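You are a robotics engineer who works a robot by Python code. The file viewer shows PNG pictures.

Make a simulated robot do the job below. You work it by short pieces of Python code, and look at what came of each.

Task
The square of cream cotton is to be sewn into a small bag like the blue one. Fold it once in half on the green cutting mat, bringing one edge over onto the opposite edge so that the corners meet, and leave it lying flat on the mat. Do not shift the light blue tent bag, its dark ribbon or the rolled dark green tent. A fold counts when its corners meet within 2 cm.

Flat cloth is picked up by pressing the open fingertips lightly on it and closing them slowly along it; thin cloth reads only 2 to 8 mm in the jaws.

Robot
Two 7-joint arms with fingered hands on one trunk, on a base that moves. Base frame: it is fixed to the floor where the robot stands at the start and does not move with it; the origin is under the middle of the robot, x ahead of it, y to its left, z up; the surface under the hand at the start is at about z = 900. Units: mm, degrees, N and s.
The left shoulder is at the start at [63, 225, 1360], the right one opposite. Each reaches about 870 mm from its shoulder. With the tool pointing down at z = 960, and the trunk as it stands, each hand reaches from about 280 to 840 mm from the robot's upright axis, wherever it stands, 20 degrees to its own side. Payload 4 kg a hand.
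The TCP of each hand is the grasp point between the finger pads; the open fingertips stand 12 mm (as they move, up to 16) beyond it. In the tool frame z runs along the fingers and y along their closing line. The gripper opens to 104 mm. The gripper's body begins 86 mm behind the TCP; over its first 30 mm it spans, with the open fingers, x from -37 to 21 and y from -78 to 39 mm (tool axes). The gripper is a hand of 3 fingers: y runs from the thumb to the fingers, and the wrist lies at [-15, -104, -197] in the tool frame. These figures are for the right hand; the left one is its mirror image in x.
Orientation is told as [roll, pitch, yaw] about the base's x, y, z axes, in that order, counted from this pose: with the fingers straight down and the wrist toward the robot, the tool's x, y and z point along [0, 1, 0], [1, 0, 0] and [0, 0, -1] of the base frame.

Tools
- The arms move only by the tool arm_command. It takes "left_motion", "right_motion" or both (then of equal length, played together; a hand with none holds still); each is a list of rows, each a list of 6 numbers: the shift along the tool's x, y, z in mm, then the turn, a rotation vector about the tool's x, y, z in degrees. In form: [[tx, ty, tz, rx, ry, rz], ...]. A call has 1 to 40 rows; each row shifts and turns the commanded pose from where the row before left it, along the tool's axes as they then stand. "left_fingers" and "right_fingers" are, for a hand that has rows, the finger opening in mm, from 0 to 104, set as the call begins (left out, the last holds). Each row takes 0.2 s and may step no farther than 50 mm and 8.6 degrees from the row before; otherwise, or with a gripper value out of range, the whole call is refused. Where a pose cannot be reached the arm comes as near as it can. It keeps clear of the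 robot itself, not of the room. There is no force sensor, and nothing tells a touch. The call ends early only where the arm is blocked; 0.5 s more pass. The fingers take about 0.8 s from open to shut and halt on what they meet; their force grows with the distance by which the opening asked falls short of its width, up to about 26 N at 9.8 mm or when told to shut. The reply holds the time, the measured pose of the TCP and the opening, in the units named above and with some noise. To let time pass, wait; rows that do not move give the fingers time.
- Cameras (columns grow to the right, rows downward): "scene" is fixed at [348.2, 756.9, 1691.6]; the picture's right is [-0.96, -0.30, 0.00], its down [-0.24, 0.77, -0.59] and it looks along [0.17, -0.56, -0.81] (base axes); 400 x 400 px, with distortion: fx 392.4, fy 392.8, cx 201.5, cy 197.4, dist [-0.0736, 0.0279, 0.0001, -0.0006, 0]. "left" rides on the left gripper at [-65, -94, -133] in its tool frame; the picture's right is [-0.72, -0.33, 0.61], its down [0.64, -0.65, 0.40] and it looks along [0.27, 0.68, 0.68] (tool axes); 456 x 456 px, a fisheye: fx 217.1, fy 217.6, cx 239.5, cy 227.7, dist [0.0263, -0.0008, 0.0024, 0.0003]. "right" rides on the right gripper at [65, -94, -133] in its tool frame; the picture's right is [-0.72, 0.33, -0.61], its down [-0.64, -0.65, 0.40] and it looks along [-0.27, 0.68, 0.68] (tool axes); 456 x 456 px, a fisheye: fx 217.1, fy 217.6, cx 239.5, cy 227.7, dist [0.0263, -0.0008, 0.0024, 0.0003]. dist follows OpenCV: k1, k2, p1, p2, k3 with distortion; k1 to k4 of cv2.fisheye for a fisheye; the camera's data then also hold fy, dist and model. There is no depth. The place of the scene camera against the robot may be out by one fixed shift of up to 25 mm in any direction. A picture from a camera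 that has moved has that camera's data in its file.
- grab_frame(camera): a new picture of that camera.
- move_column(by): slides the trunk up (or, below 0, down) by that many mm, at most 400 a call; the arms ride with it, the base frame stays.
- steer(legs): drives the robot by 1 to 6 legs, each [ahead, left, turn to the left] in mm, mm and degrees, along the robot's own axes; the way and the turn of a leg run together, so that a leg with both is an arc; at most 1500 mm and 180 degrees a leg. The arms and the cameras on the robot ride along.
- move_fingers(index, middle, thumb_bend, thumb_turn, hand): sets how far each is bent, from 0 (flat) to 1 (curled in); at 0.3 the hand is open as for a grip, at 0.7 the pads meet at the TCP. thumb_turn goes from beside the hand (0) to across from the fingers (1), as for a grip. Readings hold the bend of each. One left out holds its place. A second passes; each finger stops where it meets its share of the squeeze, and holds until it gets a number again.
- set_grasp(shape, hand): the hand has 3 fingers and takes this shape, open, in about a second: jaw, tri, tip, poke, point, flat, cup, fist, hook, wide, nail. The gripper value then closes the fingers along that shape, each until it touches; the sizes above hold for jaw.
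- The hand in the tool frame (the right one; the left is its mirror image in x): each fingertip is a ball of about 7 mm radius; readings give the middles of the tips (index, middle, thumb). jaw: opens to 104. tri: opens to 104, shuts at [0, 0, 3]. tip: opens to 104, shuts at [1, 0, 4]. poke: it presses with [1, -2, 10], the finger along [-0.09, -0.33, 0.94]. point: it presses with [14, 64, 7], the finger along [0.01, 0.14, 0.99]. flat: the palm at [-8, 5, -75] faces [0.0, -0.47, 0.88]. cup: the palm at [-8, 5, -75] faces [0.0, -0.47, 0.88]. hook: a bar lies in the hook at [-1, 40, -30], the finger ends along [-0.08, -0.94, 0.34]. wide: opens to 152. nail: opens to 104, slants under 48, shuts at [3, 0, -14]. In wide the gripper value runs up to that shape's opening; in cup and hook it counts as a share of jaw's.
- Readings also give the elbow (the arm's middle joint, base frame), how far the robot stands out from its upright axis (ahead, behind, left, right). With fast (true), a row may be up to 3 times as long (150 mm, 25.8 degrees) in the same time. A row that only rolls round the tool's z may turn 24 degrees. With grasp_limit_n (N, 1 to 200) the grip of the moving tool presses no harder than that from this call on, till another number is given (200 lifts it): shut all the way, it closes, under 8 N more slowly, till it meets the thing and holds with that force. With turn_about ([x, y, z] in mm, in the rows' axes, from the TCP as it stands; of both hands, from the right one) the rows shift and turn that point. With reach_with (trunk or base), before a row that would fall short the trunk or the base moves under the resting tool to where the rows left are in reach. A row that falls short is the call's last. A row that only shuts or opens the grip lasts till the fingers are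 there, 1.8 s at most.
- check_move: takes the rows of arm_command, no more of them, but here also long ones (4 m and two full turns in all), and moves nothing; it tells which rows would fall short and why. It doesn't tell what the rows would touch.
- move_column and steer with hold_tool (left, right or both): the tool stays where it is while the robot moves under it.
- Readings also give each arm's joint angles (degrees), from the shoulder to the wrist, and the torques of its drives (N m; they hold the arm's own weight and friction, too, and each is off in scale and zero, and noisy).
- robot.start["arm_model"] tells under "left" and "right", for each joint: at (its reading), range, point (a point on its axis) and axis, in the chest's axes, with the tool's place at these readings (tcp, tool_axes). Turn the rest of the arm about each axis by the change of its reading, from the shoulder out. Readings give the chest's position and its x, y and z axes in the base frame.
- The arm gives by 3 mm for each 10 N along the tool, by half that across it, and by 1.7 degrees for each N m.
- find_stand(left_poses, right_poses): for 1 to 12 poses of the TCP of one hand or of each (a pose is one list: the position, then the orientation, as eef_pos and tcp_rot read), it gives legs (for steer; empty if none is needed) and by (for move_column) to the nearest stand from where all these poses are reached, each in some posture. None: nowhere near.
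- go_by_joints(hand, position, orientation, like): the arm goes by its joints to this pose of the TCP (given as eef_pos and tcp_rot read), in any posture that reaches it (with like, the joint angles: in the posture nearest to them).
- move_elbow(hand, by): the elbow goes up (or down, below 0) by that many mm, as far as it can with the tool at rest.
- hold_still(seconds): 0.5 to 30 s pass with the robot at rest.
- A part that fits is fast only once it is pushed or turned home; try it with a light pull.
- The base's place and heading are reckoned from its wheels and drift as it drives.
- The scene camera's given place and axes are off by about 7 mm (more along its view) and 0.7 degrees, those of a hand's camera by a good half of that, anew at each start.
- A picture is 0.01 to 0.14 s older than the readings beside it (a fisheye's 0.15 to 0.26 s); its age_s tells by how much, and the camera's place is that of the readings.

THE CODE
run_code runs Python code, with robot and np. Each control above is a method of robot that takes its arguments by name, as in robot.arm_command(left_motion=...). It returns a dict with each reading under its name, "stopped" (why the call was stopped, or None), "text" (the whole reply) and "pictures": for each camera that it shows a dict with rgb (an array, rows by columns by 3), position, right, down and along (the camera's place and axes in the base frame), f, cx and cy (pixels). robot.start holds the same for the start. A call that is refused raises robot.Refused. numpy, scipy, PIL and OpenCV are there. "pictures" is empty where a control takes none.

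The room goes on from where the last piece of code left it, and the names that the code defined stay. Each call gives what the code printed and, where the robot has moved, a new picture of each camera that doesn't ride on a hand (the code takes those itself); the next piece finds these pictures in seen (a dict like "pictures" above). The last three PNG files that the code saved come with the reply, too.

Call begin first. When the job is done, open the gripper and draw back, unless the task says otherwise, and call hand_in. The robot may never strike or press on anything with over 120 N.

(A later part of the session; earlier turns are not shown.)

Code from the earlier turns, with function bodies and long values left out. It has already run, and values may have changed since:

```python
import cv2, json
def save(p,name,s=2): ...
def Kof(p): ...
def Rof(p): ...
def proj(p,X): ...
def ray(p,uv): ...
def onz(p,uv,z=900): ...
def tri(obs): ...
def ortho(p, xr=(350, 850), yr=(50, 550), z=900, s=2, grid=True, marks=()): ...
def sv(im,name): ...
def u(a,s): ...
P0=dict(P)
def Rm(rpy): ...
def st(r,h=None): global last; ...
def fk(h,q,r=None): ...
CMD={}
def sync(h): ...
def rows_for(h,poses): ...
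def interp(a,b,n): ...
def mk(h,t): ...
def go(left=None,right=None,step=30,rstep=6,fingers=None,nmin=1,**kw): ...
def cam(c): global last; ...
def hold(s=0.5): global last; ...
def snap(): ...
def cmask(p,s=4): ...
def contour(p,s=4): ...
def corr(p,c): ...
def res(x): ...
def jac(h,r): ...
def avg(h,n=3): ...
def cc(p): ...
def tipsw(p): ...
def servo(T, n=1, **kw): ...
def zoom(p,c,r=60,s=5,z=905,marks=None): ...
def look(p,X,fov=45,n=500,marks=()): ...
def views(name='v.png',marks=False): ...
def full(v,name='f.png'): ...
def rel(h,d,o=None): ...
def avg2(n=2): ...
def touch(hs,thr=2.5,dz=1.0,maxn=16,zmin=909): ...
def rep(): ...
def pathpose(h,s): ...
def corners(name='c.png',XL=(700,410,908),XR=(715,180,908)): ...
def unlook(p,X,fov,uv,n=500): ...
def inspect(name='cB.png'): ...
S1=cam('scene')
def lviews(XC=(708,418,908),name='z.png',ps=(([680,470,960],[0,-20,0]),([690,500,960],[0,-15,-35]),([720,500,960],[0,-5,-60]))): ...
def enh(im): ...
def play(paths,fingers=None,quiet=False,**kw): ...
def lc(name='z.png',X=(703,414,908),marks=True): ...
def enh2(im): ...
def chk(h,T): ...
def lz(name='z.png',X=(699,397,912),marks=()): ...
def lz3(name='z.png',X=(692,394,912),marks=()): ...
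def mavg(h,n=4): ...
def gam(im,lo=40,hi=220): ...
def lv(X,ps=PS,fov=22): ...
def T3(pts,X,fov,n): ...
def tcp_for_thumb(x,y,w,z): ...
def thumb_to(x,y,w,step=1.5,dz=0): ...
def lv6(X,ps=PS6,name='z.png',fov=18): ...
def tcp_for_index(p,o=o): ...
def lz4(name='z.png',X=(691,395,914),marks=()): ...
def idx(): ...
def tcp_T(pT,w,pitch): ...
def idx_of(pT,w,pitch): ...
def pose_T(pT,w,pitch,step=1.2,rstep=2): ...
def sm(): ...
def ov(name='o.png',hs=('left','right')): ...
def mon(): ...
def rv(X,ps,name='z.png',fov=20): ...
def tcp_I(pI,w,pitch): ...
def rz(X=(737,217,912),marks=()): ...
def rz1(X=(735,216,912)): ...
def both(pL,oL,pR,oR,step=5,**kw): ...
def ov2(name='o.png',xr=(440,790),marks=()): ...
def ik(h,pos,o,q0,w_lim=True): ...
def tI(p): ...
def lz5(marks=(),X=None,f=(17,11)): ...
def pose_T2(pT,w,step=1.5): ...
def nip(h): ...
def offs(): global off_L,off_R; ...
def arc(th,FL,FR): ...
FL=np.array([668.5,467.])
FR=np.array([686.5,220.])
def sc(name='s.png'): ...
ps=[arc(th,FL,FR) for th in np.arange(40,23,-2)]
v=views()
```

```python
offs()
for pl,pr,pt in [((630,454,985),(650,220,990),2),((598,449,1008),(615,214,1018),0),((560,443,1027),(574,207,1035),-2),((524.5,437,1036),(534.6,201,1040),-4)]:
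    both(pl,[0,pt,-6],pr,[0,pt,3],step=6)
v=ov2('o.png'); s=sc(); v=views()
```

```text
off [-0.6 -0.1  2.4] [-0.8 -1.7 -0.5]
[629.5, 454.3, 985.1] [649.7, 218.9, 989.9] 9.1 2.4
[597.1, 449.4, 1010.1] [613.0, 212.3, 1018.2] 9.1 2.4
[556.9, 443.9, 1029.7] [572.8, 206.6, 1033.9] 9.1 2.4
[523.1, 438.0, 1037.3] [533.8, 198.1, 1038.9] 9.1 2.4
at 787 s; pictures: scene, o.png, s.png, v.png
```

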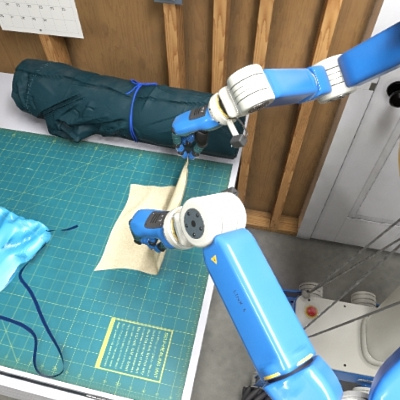

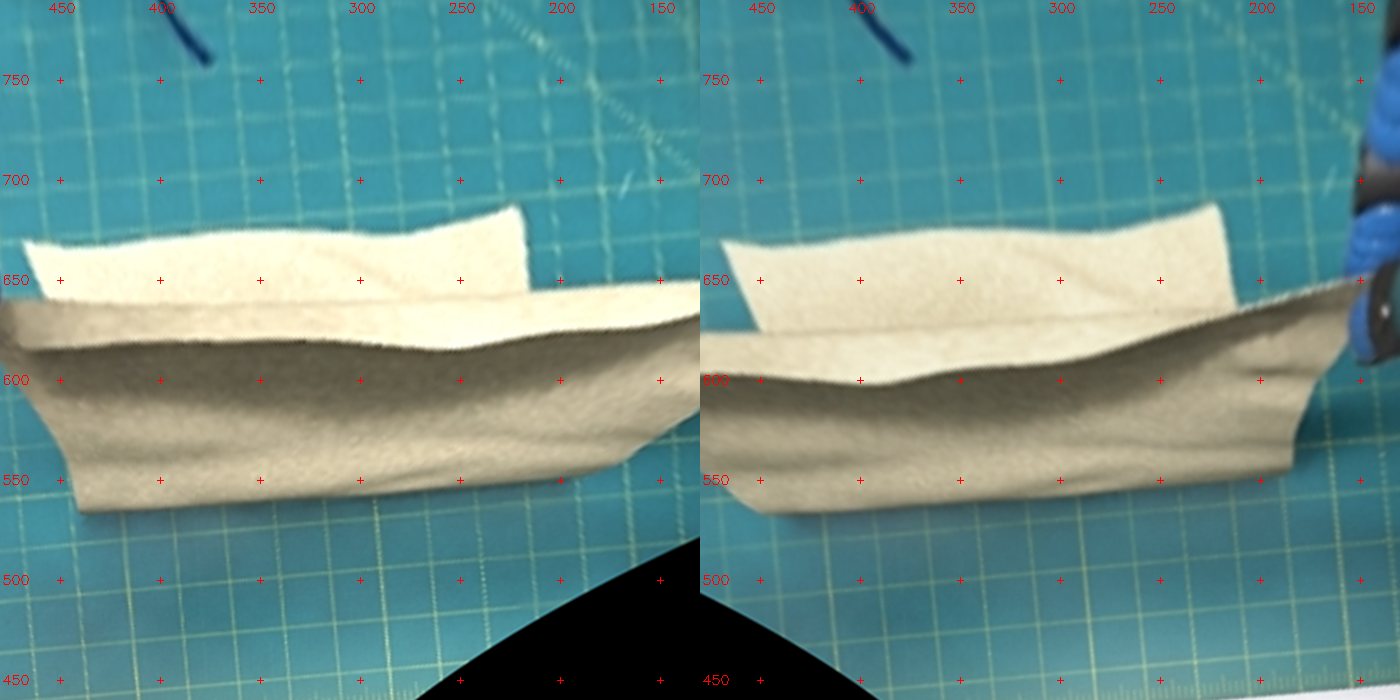

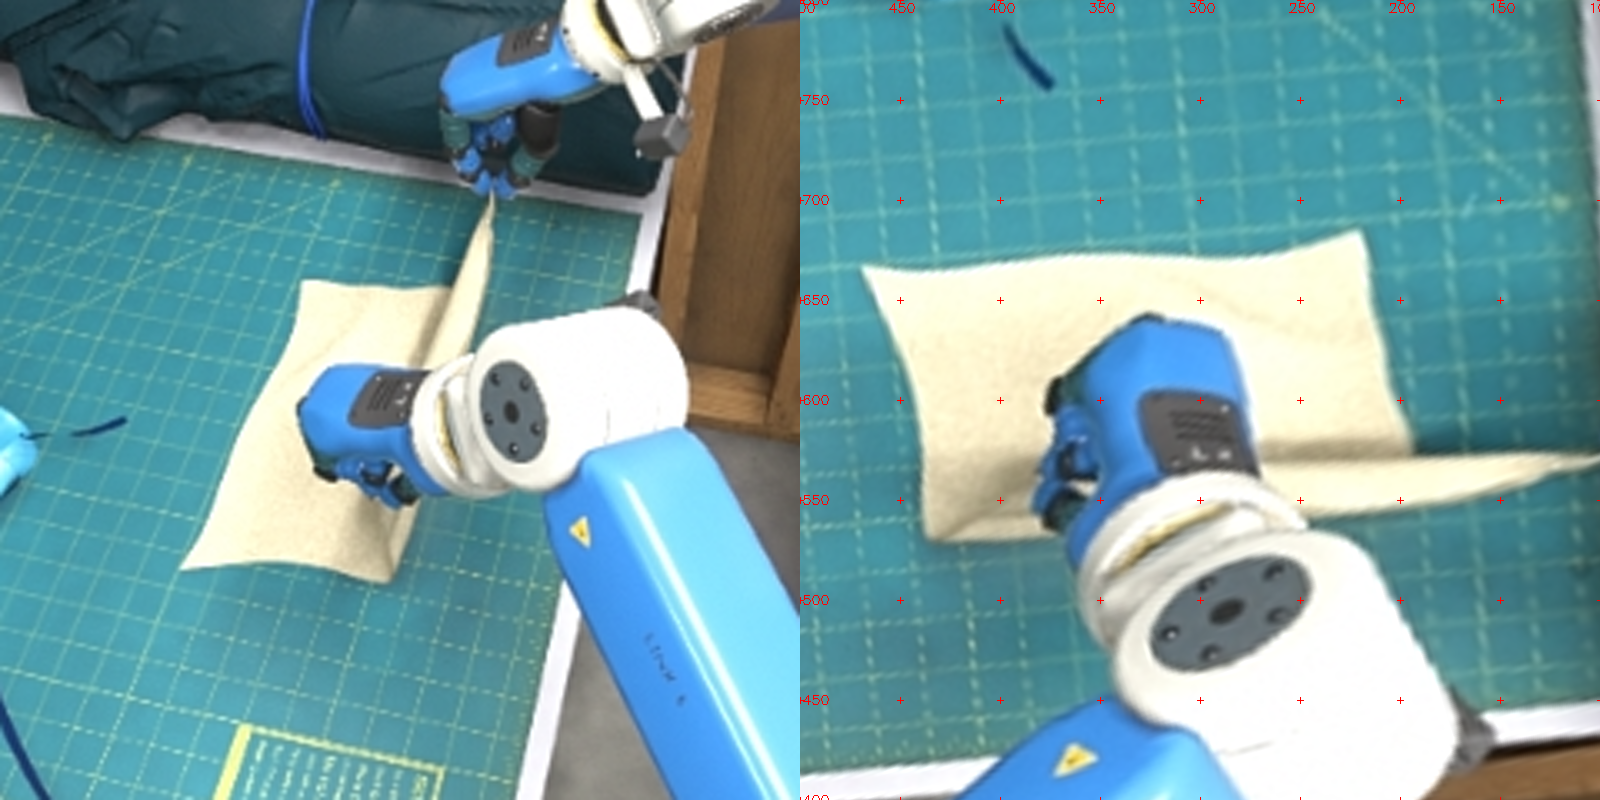

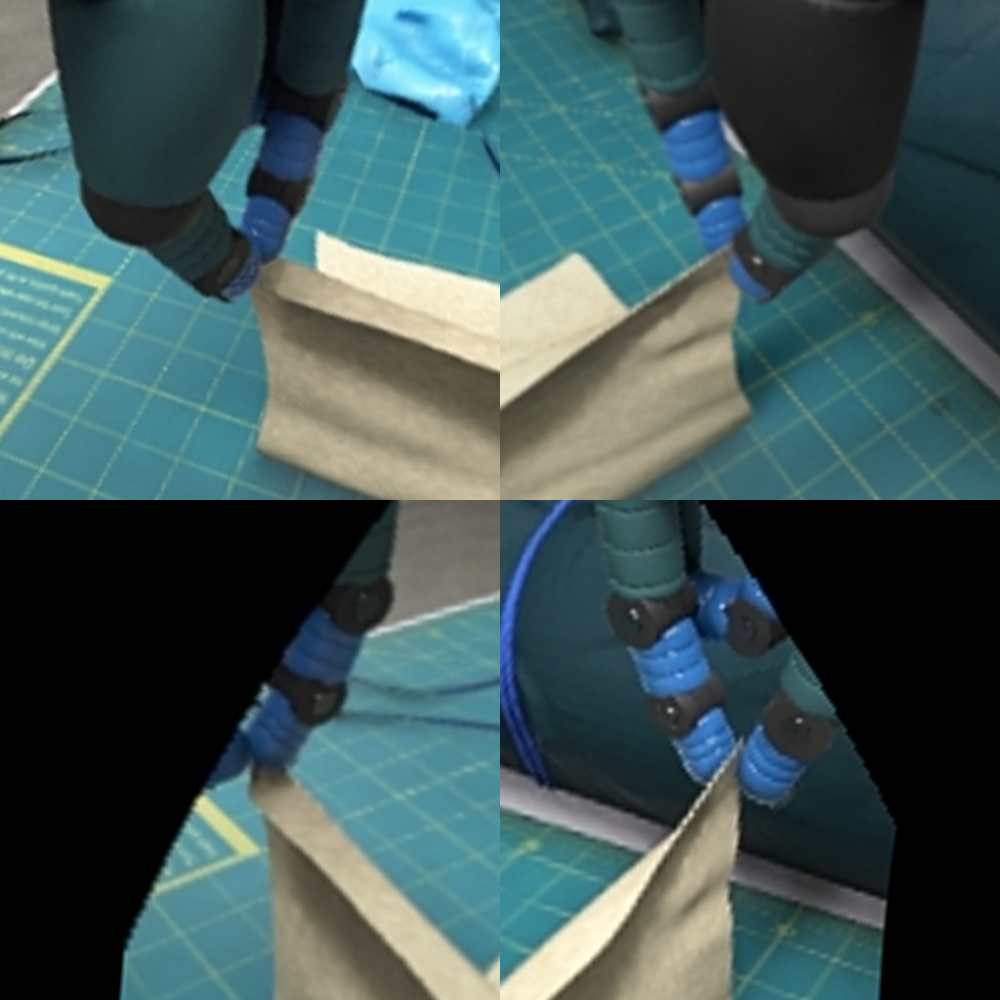

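```python
FL=np.array([669,468.]); FR=np.array([687.5,221.5])
offs()
for pl,pr,pt in [((555,440.5,1034),(564,203,1032),-2),((589,445,1012),(597,208,1006),0),((618,450,988),(627,213,978),2)]:
    both(pl,[0,pt,-4],pr,[0,pt,3],step=5)
v=ov2('o.png'); s=sc(); v=views()
```

```text
off [ 0.8 -1.2  1.1] [-0.1  1.3  0.5]
[556.3, 440.0, 1035.2] [563.1, 204.7, 1032.6] 9.1 2.4
[590.8, 443.6, 1011.9] [598.2, 208.6, 1005.0] 9.1 2.4
[619.4, 449.2, 987.7] [626.6, 216.3, 978.0] 9.1 2.4
at 795 s; pictures: scene, o.png, s.png, v.png
```

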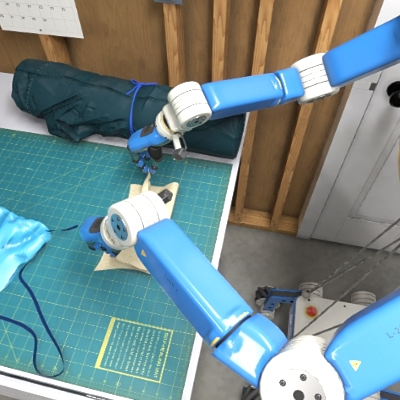

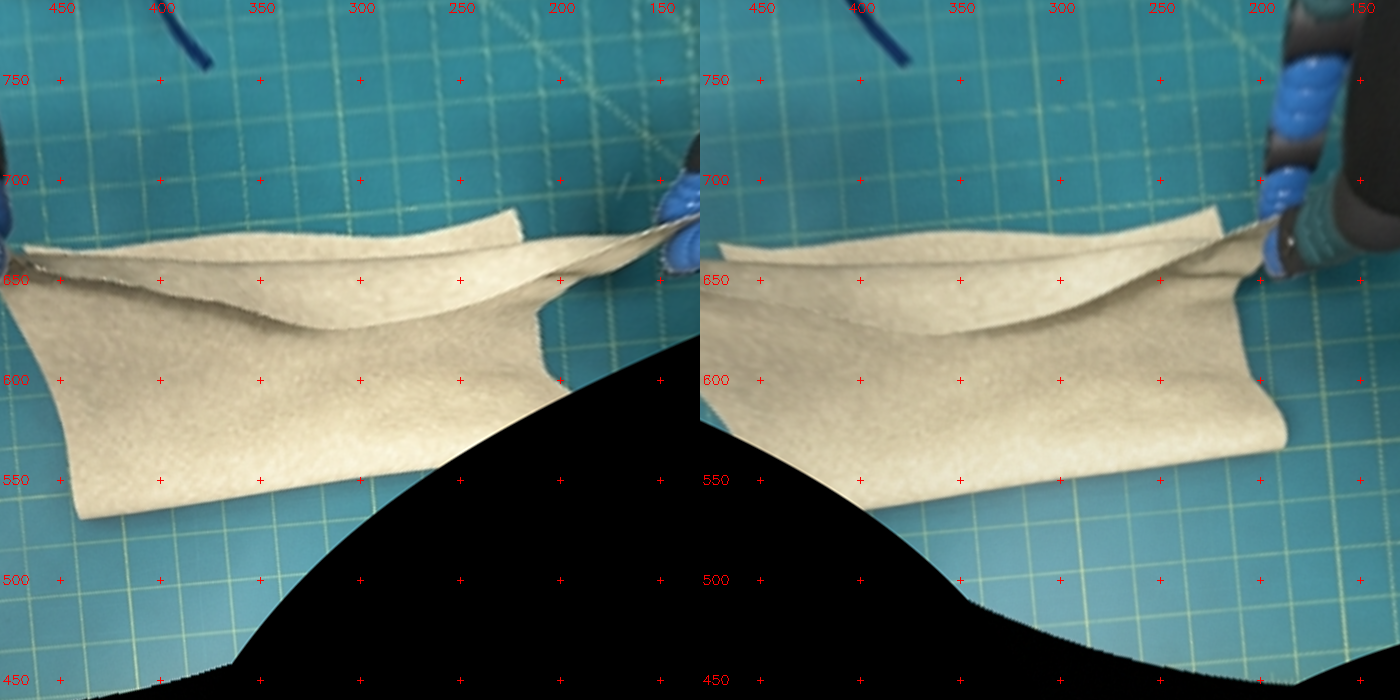

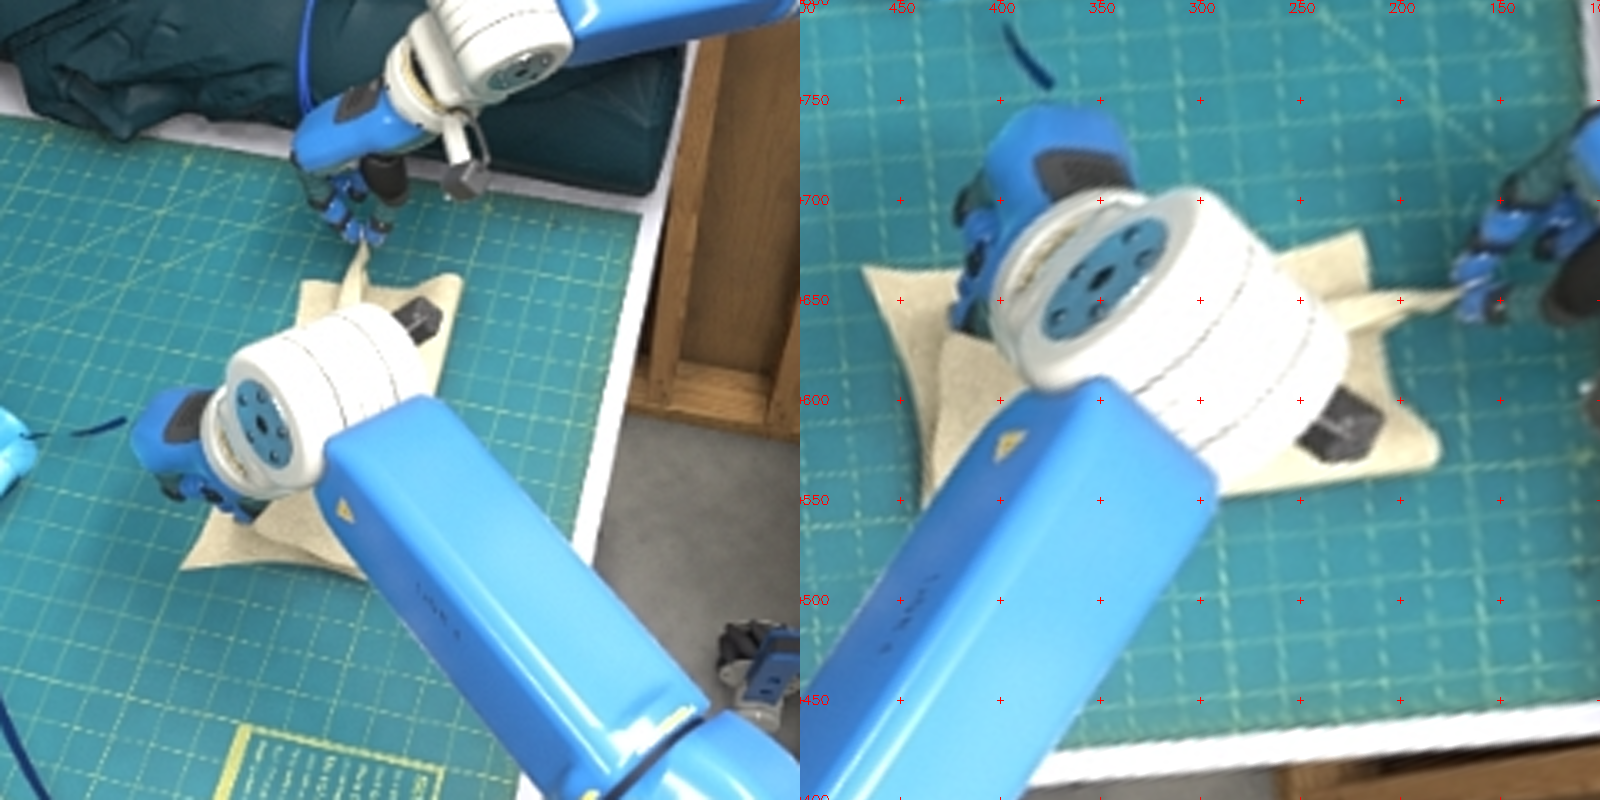

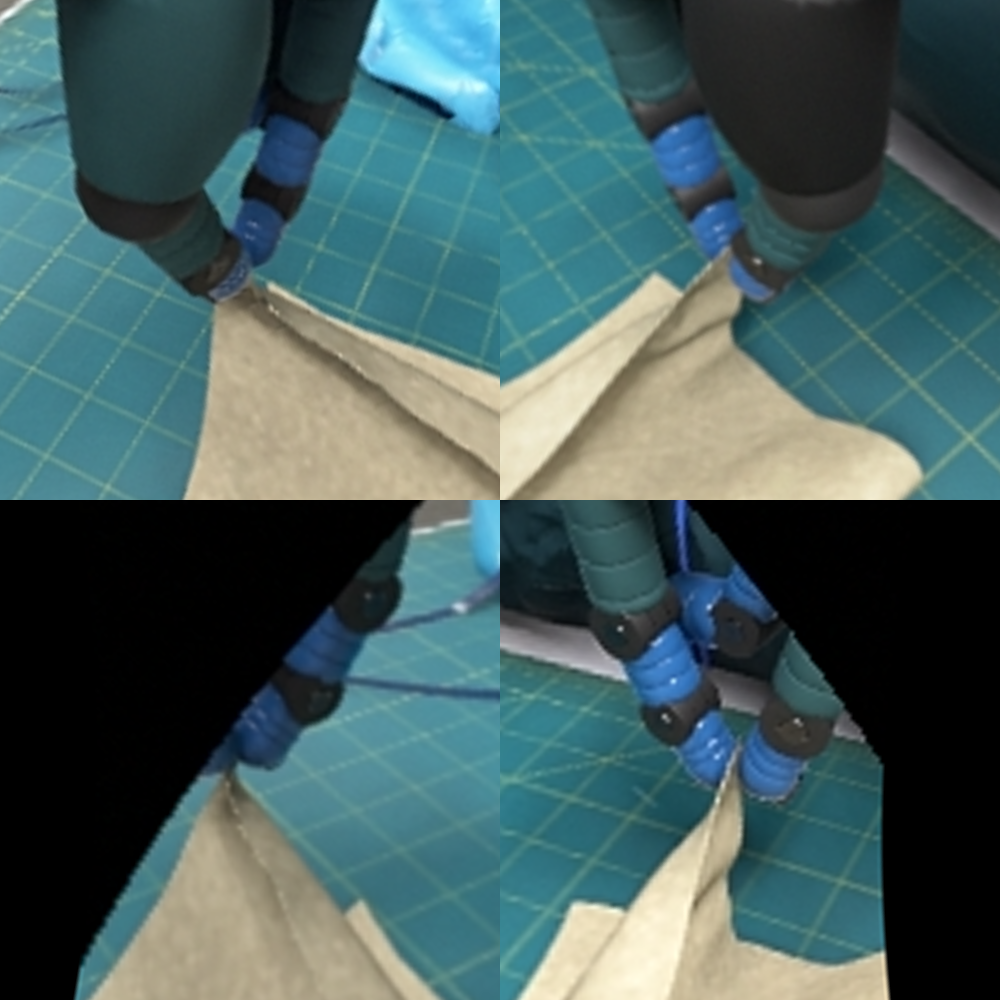

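```python
import os,glob,time
for f in sorted(glob.glob('*.png'),key=os.path.getmtime): print(f,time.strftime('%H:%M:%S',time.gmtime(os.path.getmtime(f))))
print(os.getcwd(), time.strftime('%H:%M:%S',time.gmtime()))
def isp(x): return isinstance(x,dict) and 'rgb' in x
for k,x in list(globals().items()):
    if isp(x): print(k,'pic',np.round(x['position']))
    elif isinstance(x,dict) and any(isp(y) for y in x.values()): print(k,'dict',{a:np.round(y['position']).tolist() for a,y in x.items() if isp(y)})
    elif isinstance(x,(list,tuple)) and len(x) and any(isp(y) for y in x): print(k,'list',[np.round(y['position']).tolist() for y in x if isp(y)])
```

```text
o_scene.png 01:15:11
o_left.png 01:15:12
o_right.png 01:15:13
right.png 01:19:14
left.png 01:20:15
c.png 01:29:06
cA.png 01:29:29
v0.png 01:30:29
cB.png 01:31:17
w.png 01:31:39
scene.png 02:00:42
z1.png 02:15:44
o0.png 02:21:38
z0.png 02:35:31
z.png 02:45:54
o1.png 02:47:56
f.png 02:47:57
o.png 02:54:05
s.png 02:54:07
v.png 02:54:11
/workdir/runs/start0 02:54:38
seen dict {'scene': [348.0, 757.0, 1692.0]}
P dict {'scene': [348.0, 757.0, 1692.0], 'left': [327.0, 408.0, 1152.0], 'right': [515.0, 112.0, 1230.0]}
S pic [ 348.  757. 1692.]
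L pic [ 403.  397. 1046.]
R pic [ 420.  226. 1252.]
P0 dict {'scene': [348.0, 757.0, 1692.0], 'left': [327.0, 408.0, 1152.0], 'right': [515.0, 112.0, 1230.0]}
s pic [ 348.  757. 1692.]
q pic [ 542.  524. 1040.]
P1 dict {'left': [410.0, 337.0, 1233.0], 'right': [420.0, 225.0, 1253.0]}
v dict {'left': [523.0, 394.0, 1123.0], 'right': [532.0, 278.0, 1115.0]}
vA dict {'left': [604.0, 369.0, 1099.0], 'right': [600.0, 231.0, 1099.0]}
vB dict {'left': [544.0, 334.0, 1098.0], 'right': [544.0, 225.0, 1098.0]}
vC dict {'left': [404.0, 383.0, 1123.0], 'right': [417.0, 224.0, 1124.0]}
S1 pic [ 348.  757. 1692.]
W list [[426.0, 376.0, 1092.0], [422.0, 321.0, 1053.0], [428.0, 412.0, 1097.0], [320.0, 499.0, 1064.0], [322.0, 405.0, 991.0], [394.0, 301.0, 1004.0]]
v0 dict {'left': [600.0, 312.0, 1046.0], 'right': [546.0, 225.0, 1098.0]}
v1 dict {'left': [605.0, 317.0, 1047.0], 'right': [546.0, 225.0, 1098.0]}
vv dict {'left': [630.0, 304.0, 1045.0], 'right': [546.0, 246.0, 1109.0]}
U list [[536.0, 229.0, 1028.0], [580.0, 214.0, 985.0]]
W2 list [[552.0, 358.0, 976.0], [604.0, 275.0, 974.0], [650.0, 284.0, 1035.0], [677.0, 356.0, 1092.0], [623.0, 402.0, 1090.0], [533.0, 430.0, 977.0]]
Wn list [[693.0, 292.0, 1045.0], [699.0, 291.0, 1045.0], [694.0, 290.0, 1044.0]]
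WR list [[622.0, 209.0, 1107.0], [597.0, 165.0, 1069.0], [568.0, 235.0, 1057.0]]
s2 pic [ 327.  759. 1692.]
at 795 s; pictures: none, as the robot has not moved
```

```python
def so(p):
    q=dict(p); q['position']=np.array(p['position'])-np.array([21,-2,0]); return ortho(q,(370,770),(100,500),900,2)
sv(np.hstack([so(P0['scene']),so(S1)]),'a.png')
from PIL import Image
sv(np.array(Image.open('o1.png').convert('RGB')),'b.png')
sv(np.array(Image.open('o0.png').convert('RGB')),'c.png')
```

```text
at 795 s; pictures: a.png, b.png, c.png
```

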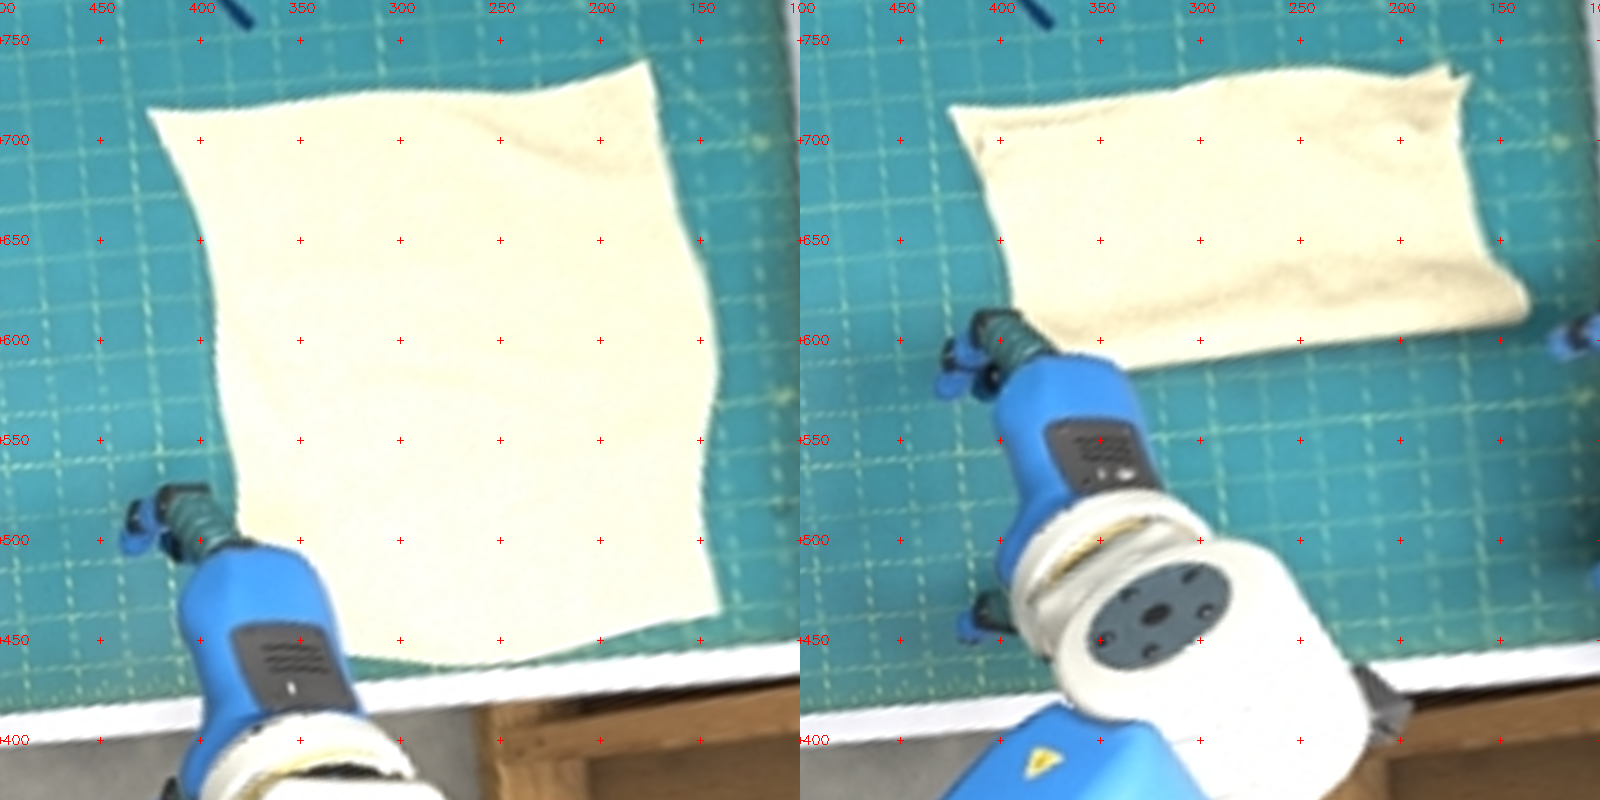

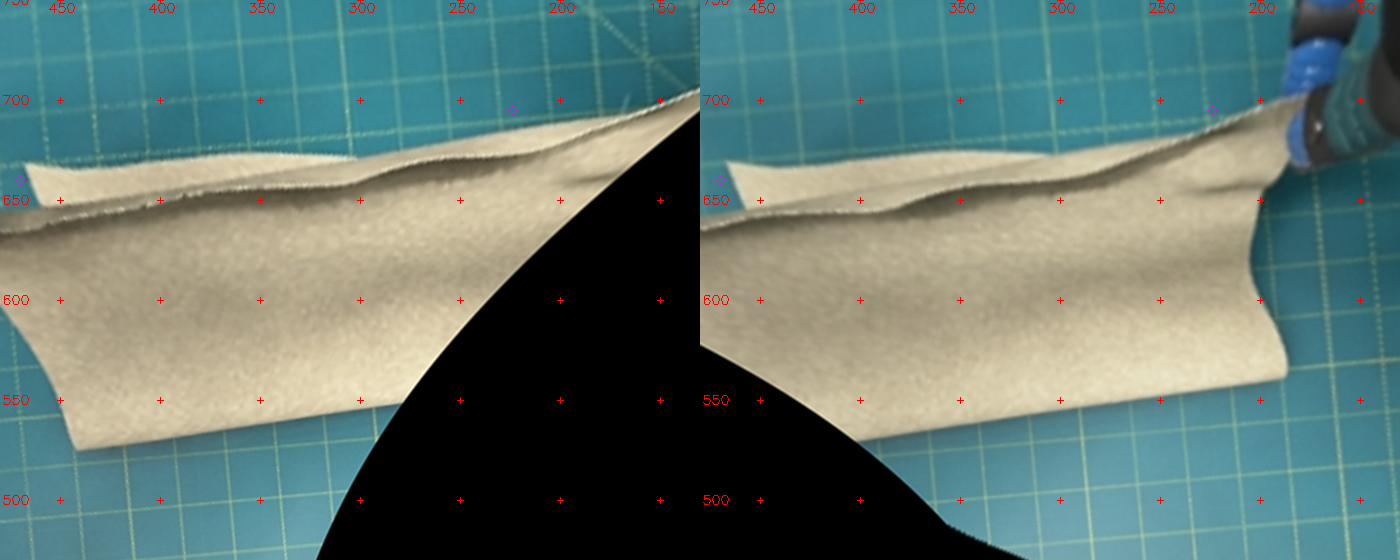

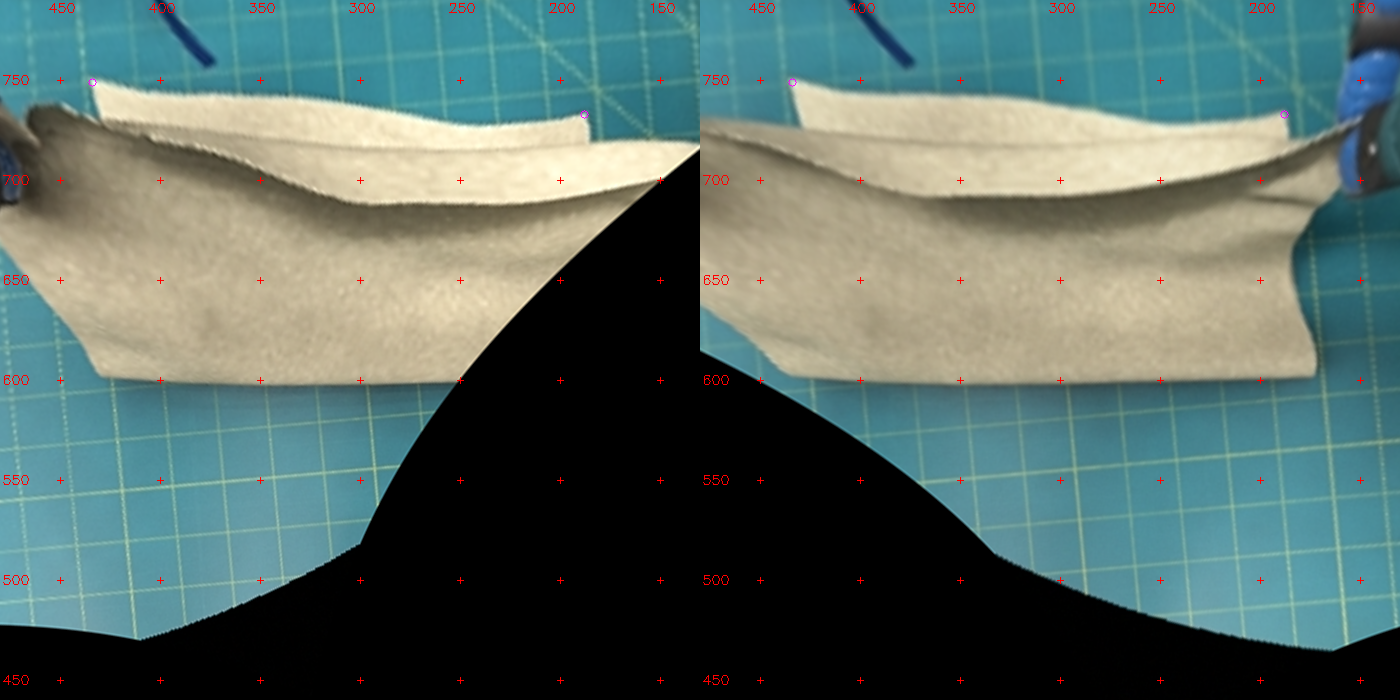

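```python
offs()
both((622,455,988),[0,2,-4],(640,216,988),[0,2,3],step=3)
v=ov2('o1.png')
both((634,457,976),[0,3,-4],(654,218.5,977),[0,3,3],step=3)
v=ov2('o.png'); v=views()
```

```text
off [-0.2 -0.2  1.2] [ 0.1 -1.6  0.6]
[621.3, 455.0, 987.9] [639.8, 215.6, 988.9] 9.3 2.4
[632.8, 457.5, 975.6] [654.8, 219.4, 979.1] 9.3 2.4
at 801 s; pictures: scene, o1.png, o.png, v.png
```

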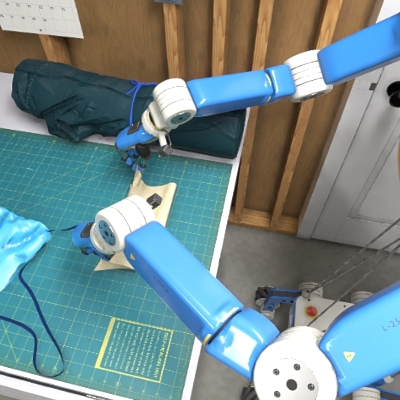

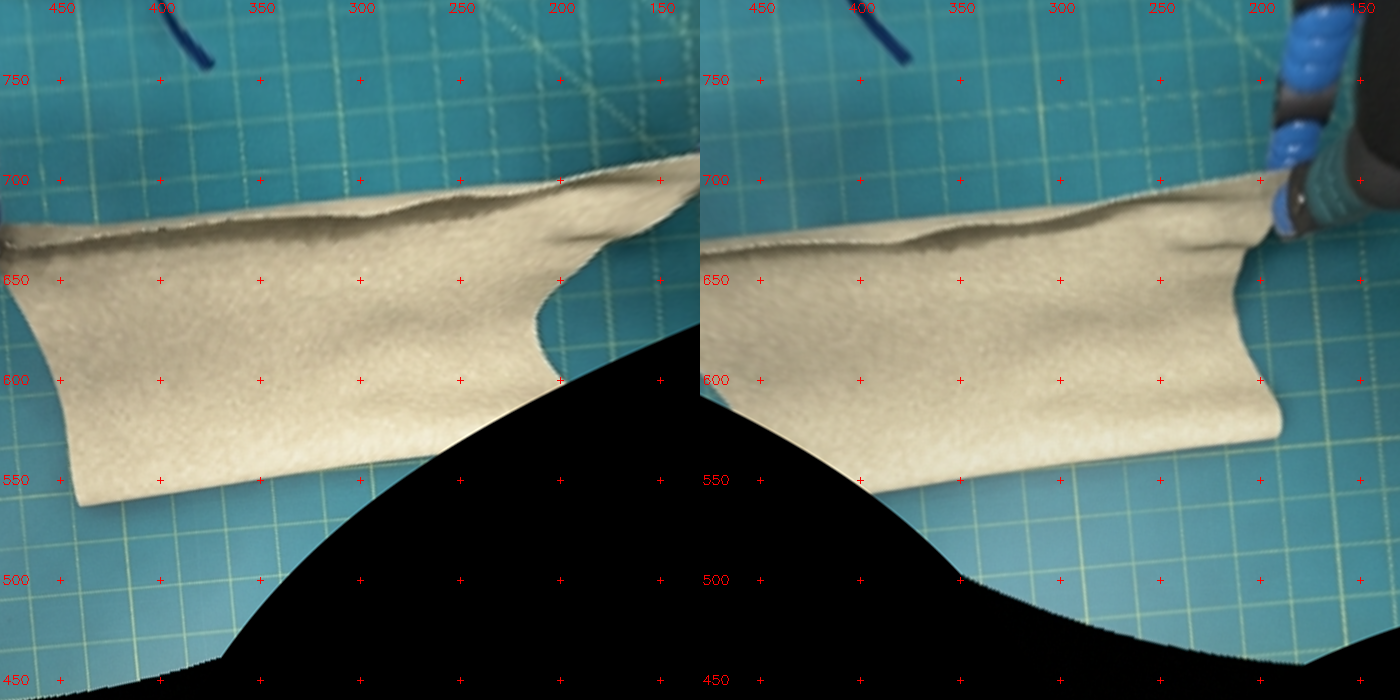

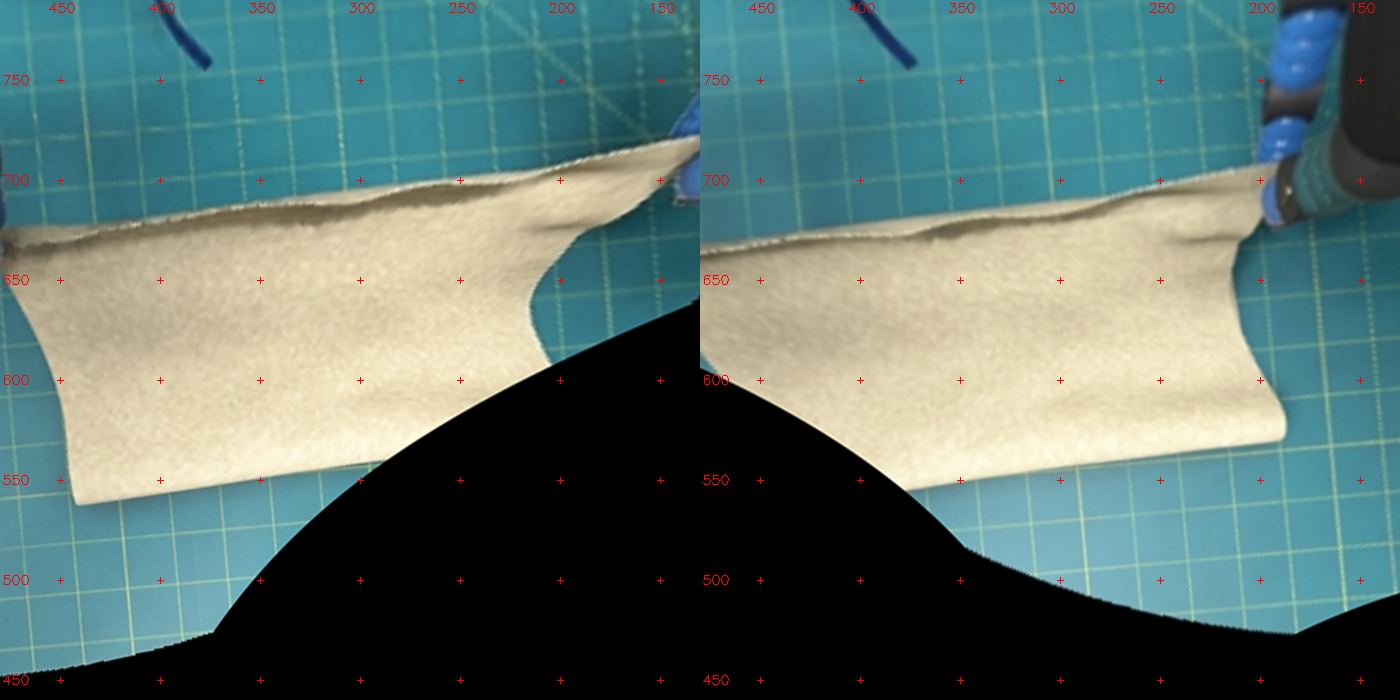

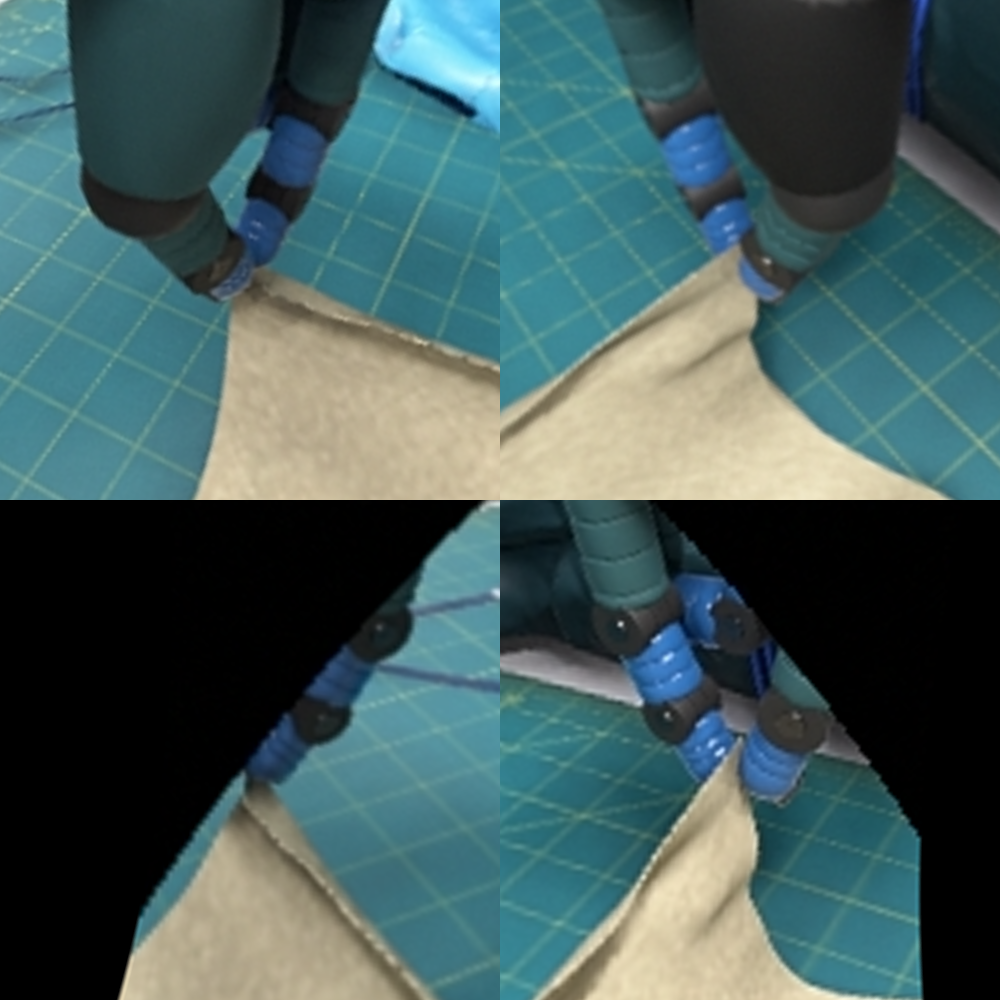

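```python
offs()
both((651,459,957),[0,4,19],(674,224,963),[0,4,0],step=3)
v=ov2('o1.png')
both((659,461,936),[0,5,20],(694,228,940),[0,5,0],step=3)
v=ov2('o.png'); v=views()
```

```text
off [ 1.2 -1.3  1.4] [-0.5 -2.3 -1.5]
[651.8, 459.8, 958.1] [674.9, 222.5, 962.1] 9.3 2.4
[661.5, 459.5, 935.5] [694.8, 227.1, 939.3] 9.3 2.4
at 809 s; pictures: scene, o1.png, o.png, v.png
```

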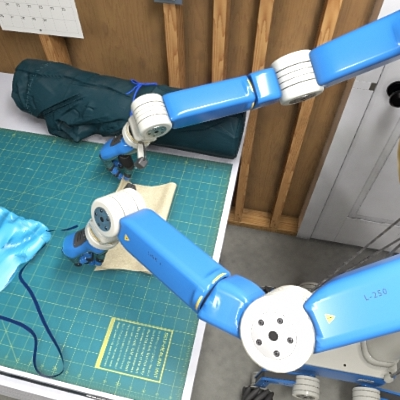

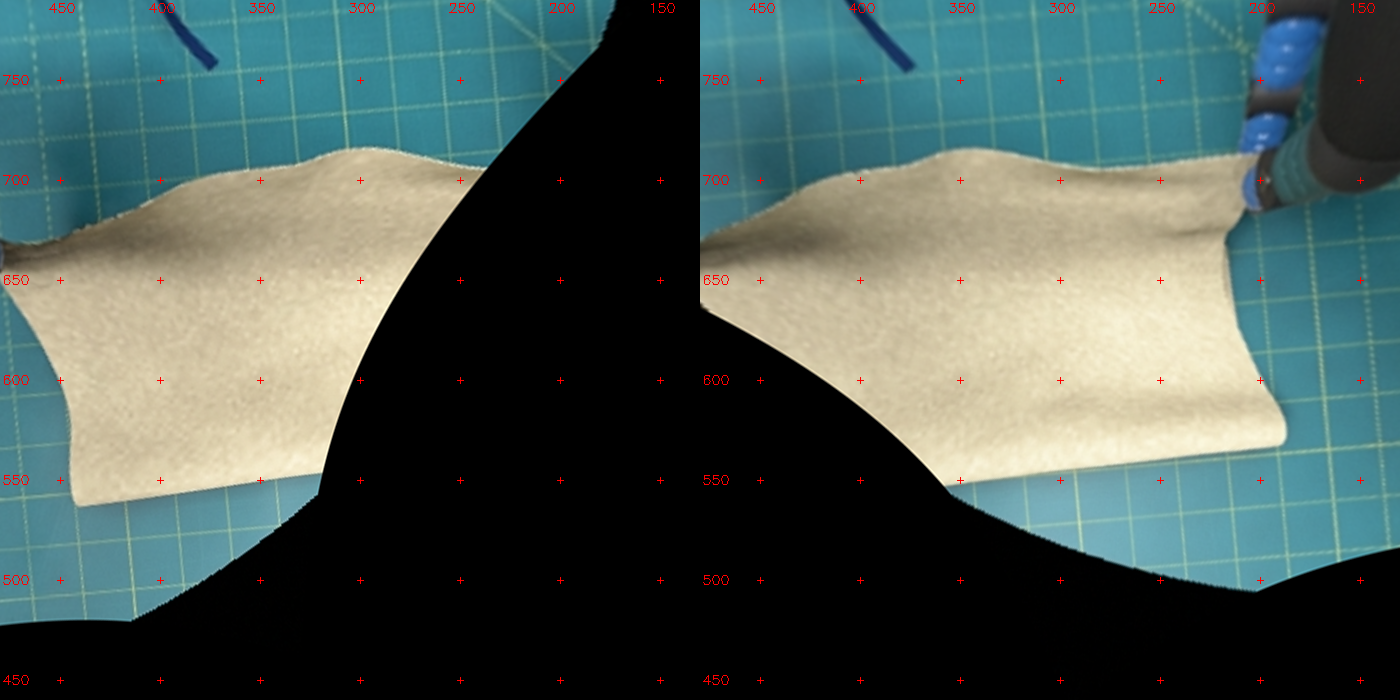

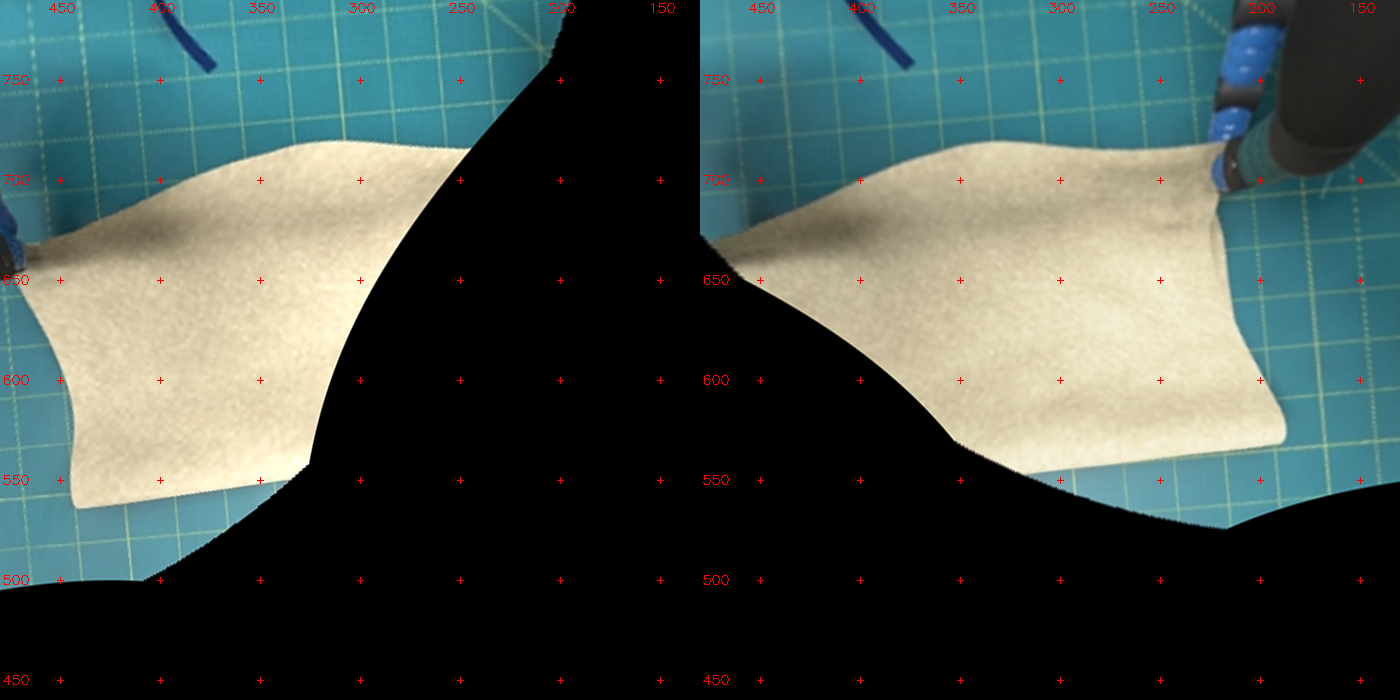

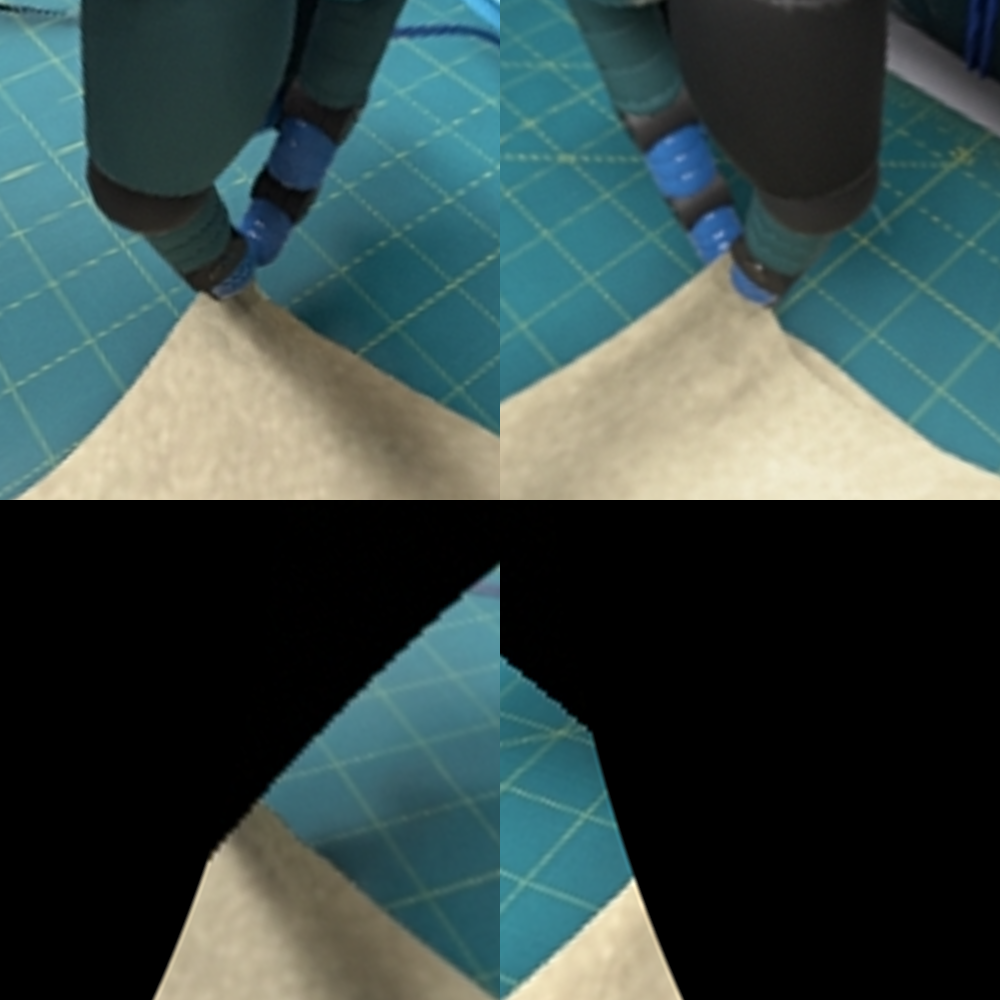

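```python
offs()
for pl,pr,pt,yl in [((650,459,960),(672,223,965),4,15),((626,455,987),(646,218,990),2,10),((598,450,1008),(615,212.5,1016),0,5),((560,444,1027),(574,205.5,1034),-2,0),((522,438,1036),(532,199,1039),-4,0)]:
    both(pl,[0,pt,yl],pr,[0,pt,3],step=6)
v=ov2('o0.png')
offs()
for pl,pr,pt,yl in [((552,441,1030),(564,201.5,1032),-2,0),((580,446,1003),(596,207,1005),0,3)]:
    both(pl,[0,pt,yl],pr,[0,pt,3],step=5)
v=ov2('o1.png')
both((608,452,976),[0,2,6],(628,213.5,978),[0,2,3],step=5)
v=ov2('o.png')
```

```text
off [-1.3  0.1  1.8] [-1.1 -1.5 -0.7]
[649.2, 460.2, 960.7] [670.5, 223.2, 964.7] 9.3 2.4
[624.9, 455.8, 987.8] [645.0, 217.5, 990.3] 9.3 2.4
[597.6, 451.3, 1009.2] [613.5, 211.9, 1016.1] 9.3 2.4
[556.8, 444.2, 1026.5] [573.5, 204.4, 1032.6] 9.3 2.4
[519.4, 438.0, 1035.1] [531.5, 197.8, 1037.8] 9.3 2.4
off [0.8 0.1 2.7] [-0.7 -0.8  0.6]
[550.6, 438.8, 1031.3] [563.6, 201.5, 1034.3] 9.3 2.4
[581.7, 446.9, 1004.8] [595.0, 208.3, 1006.5] 9.3 2.4
[608.6, 453.3, 976.9] [627.8, 214.3, 979.4] 9.3 2.4
at 830 s; pictures: scene, o0.png, o1.png, o.png
```

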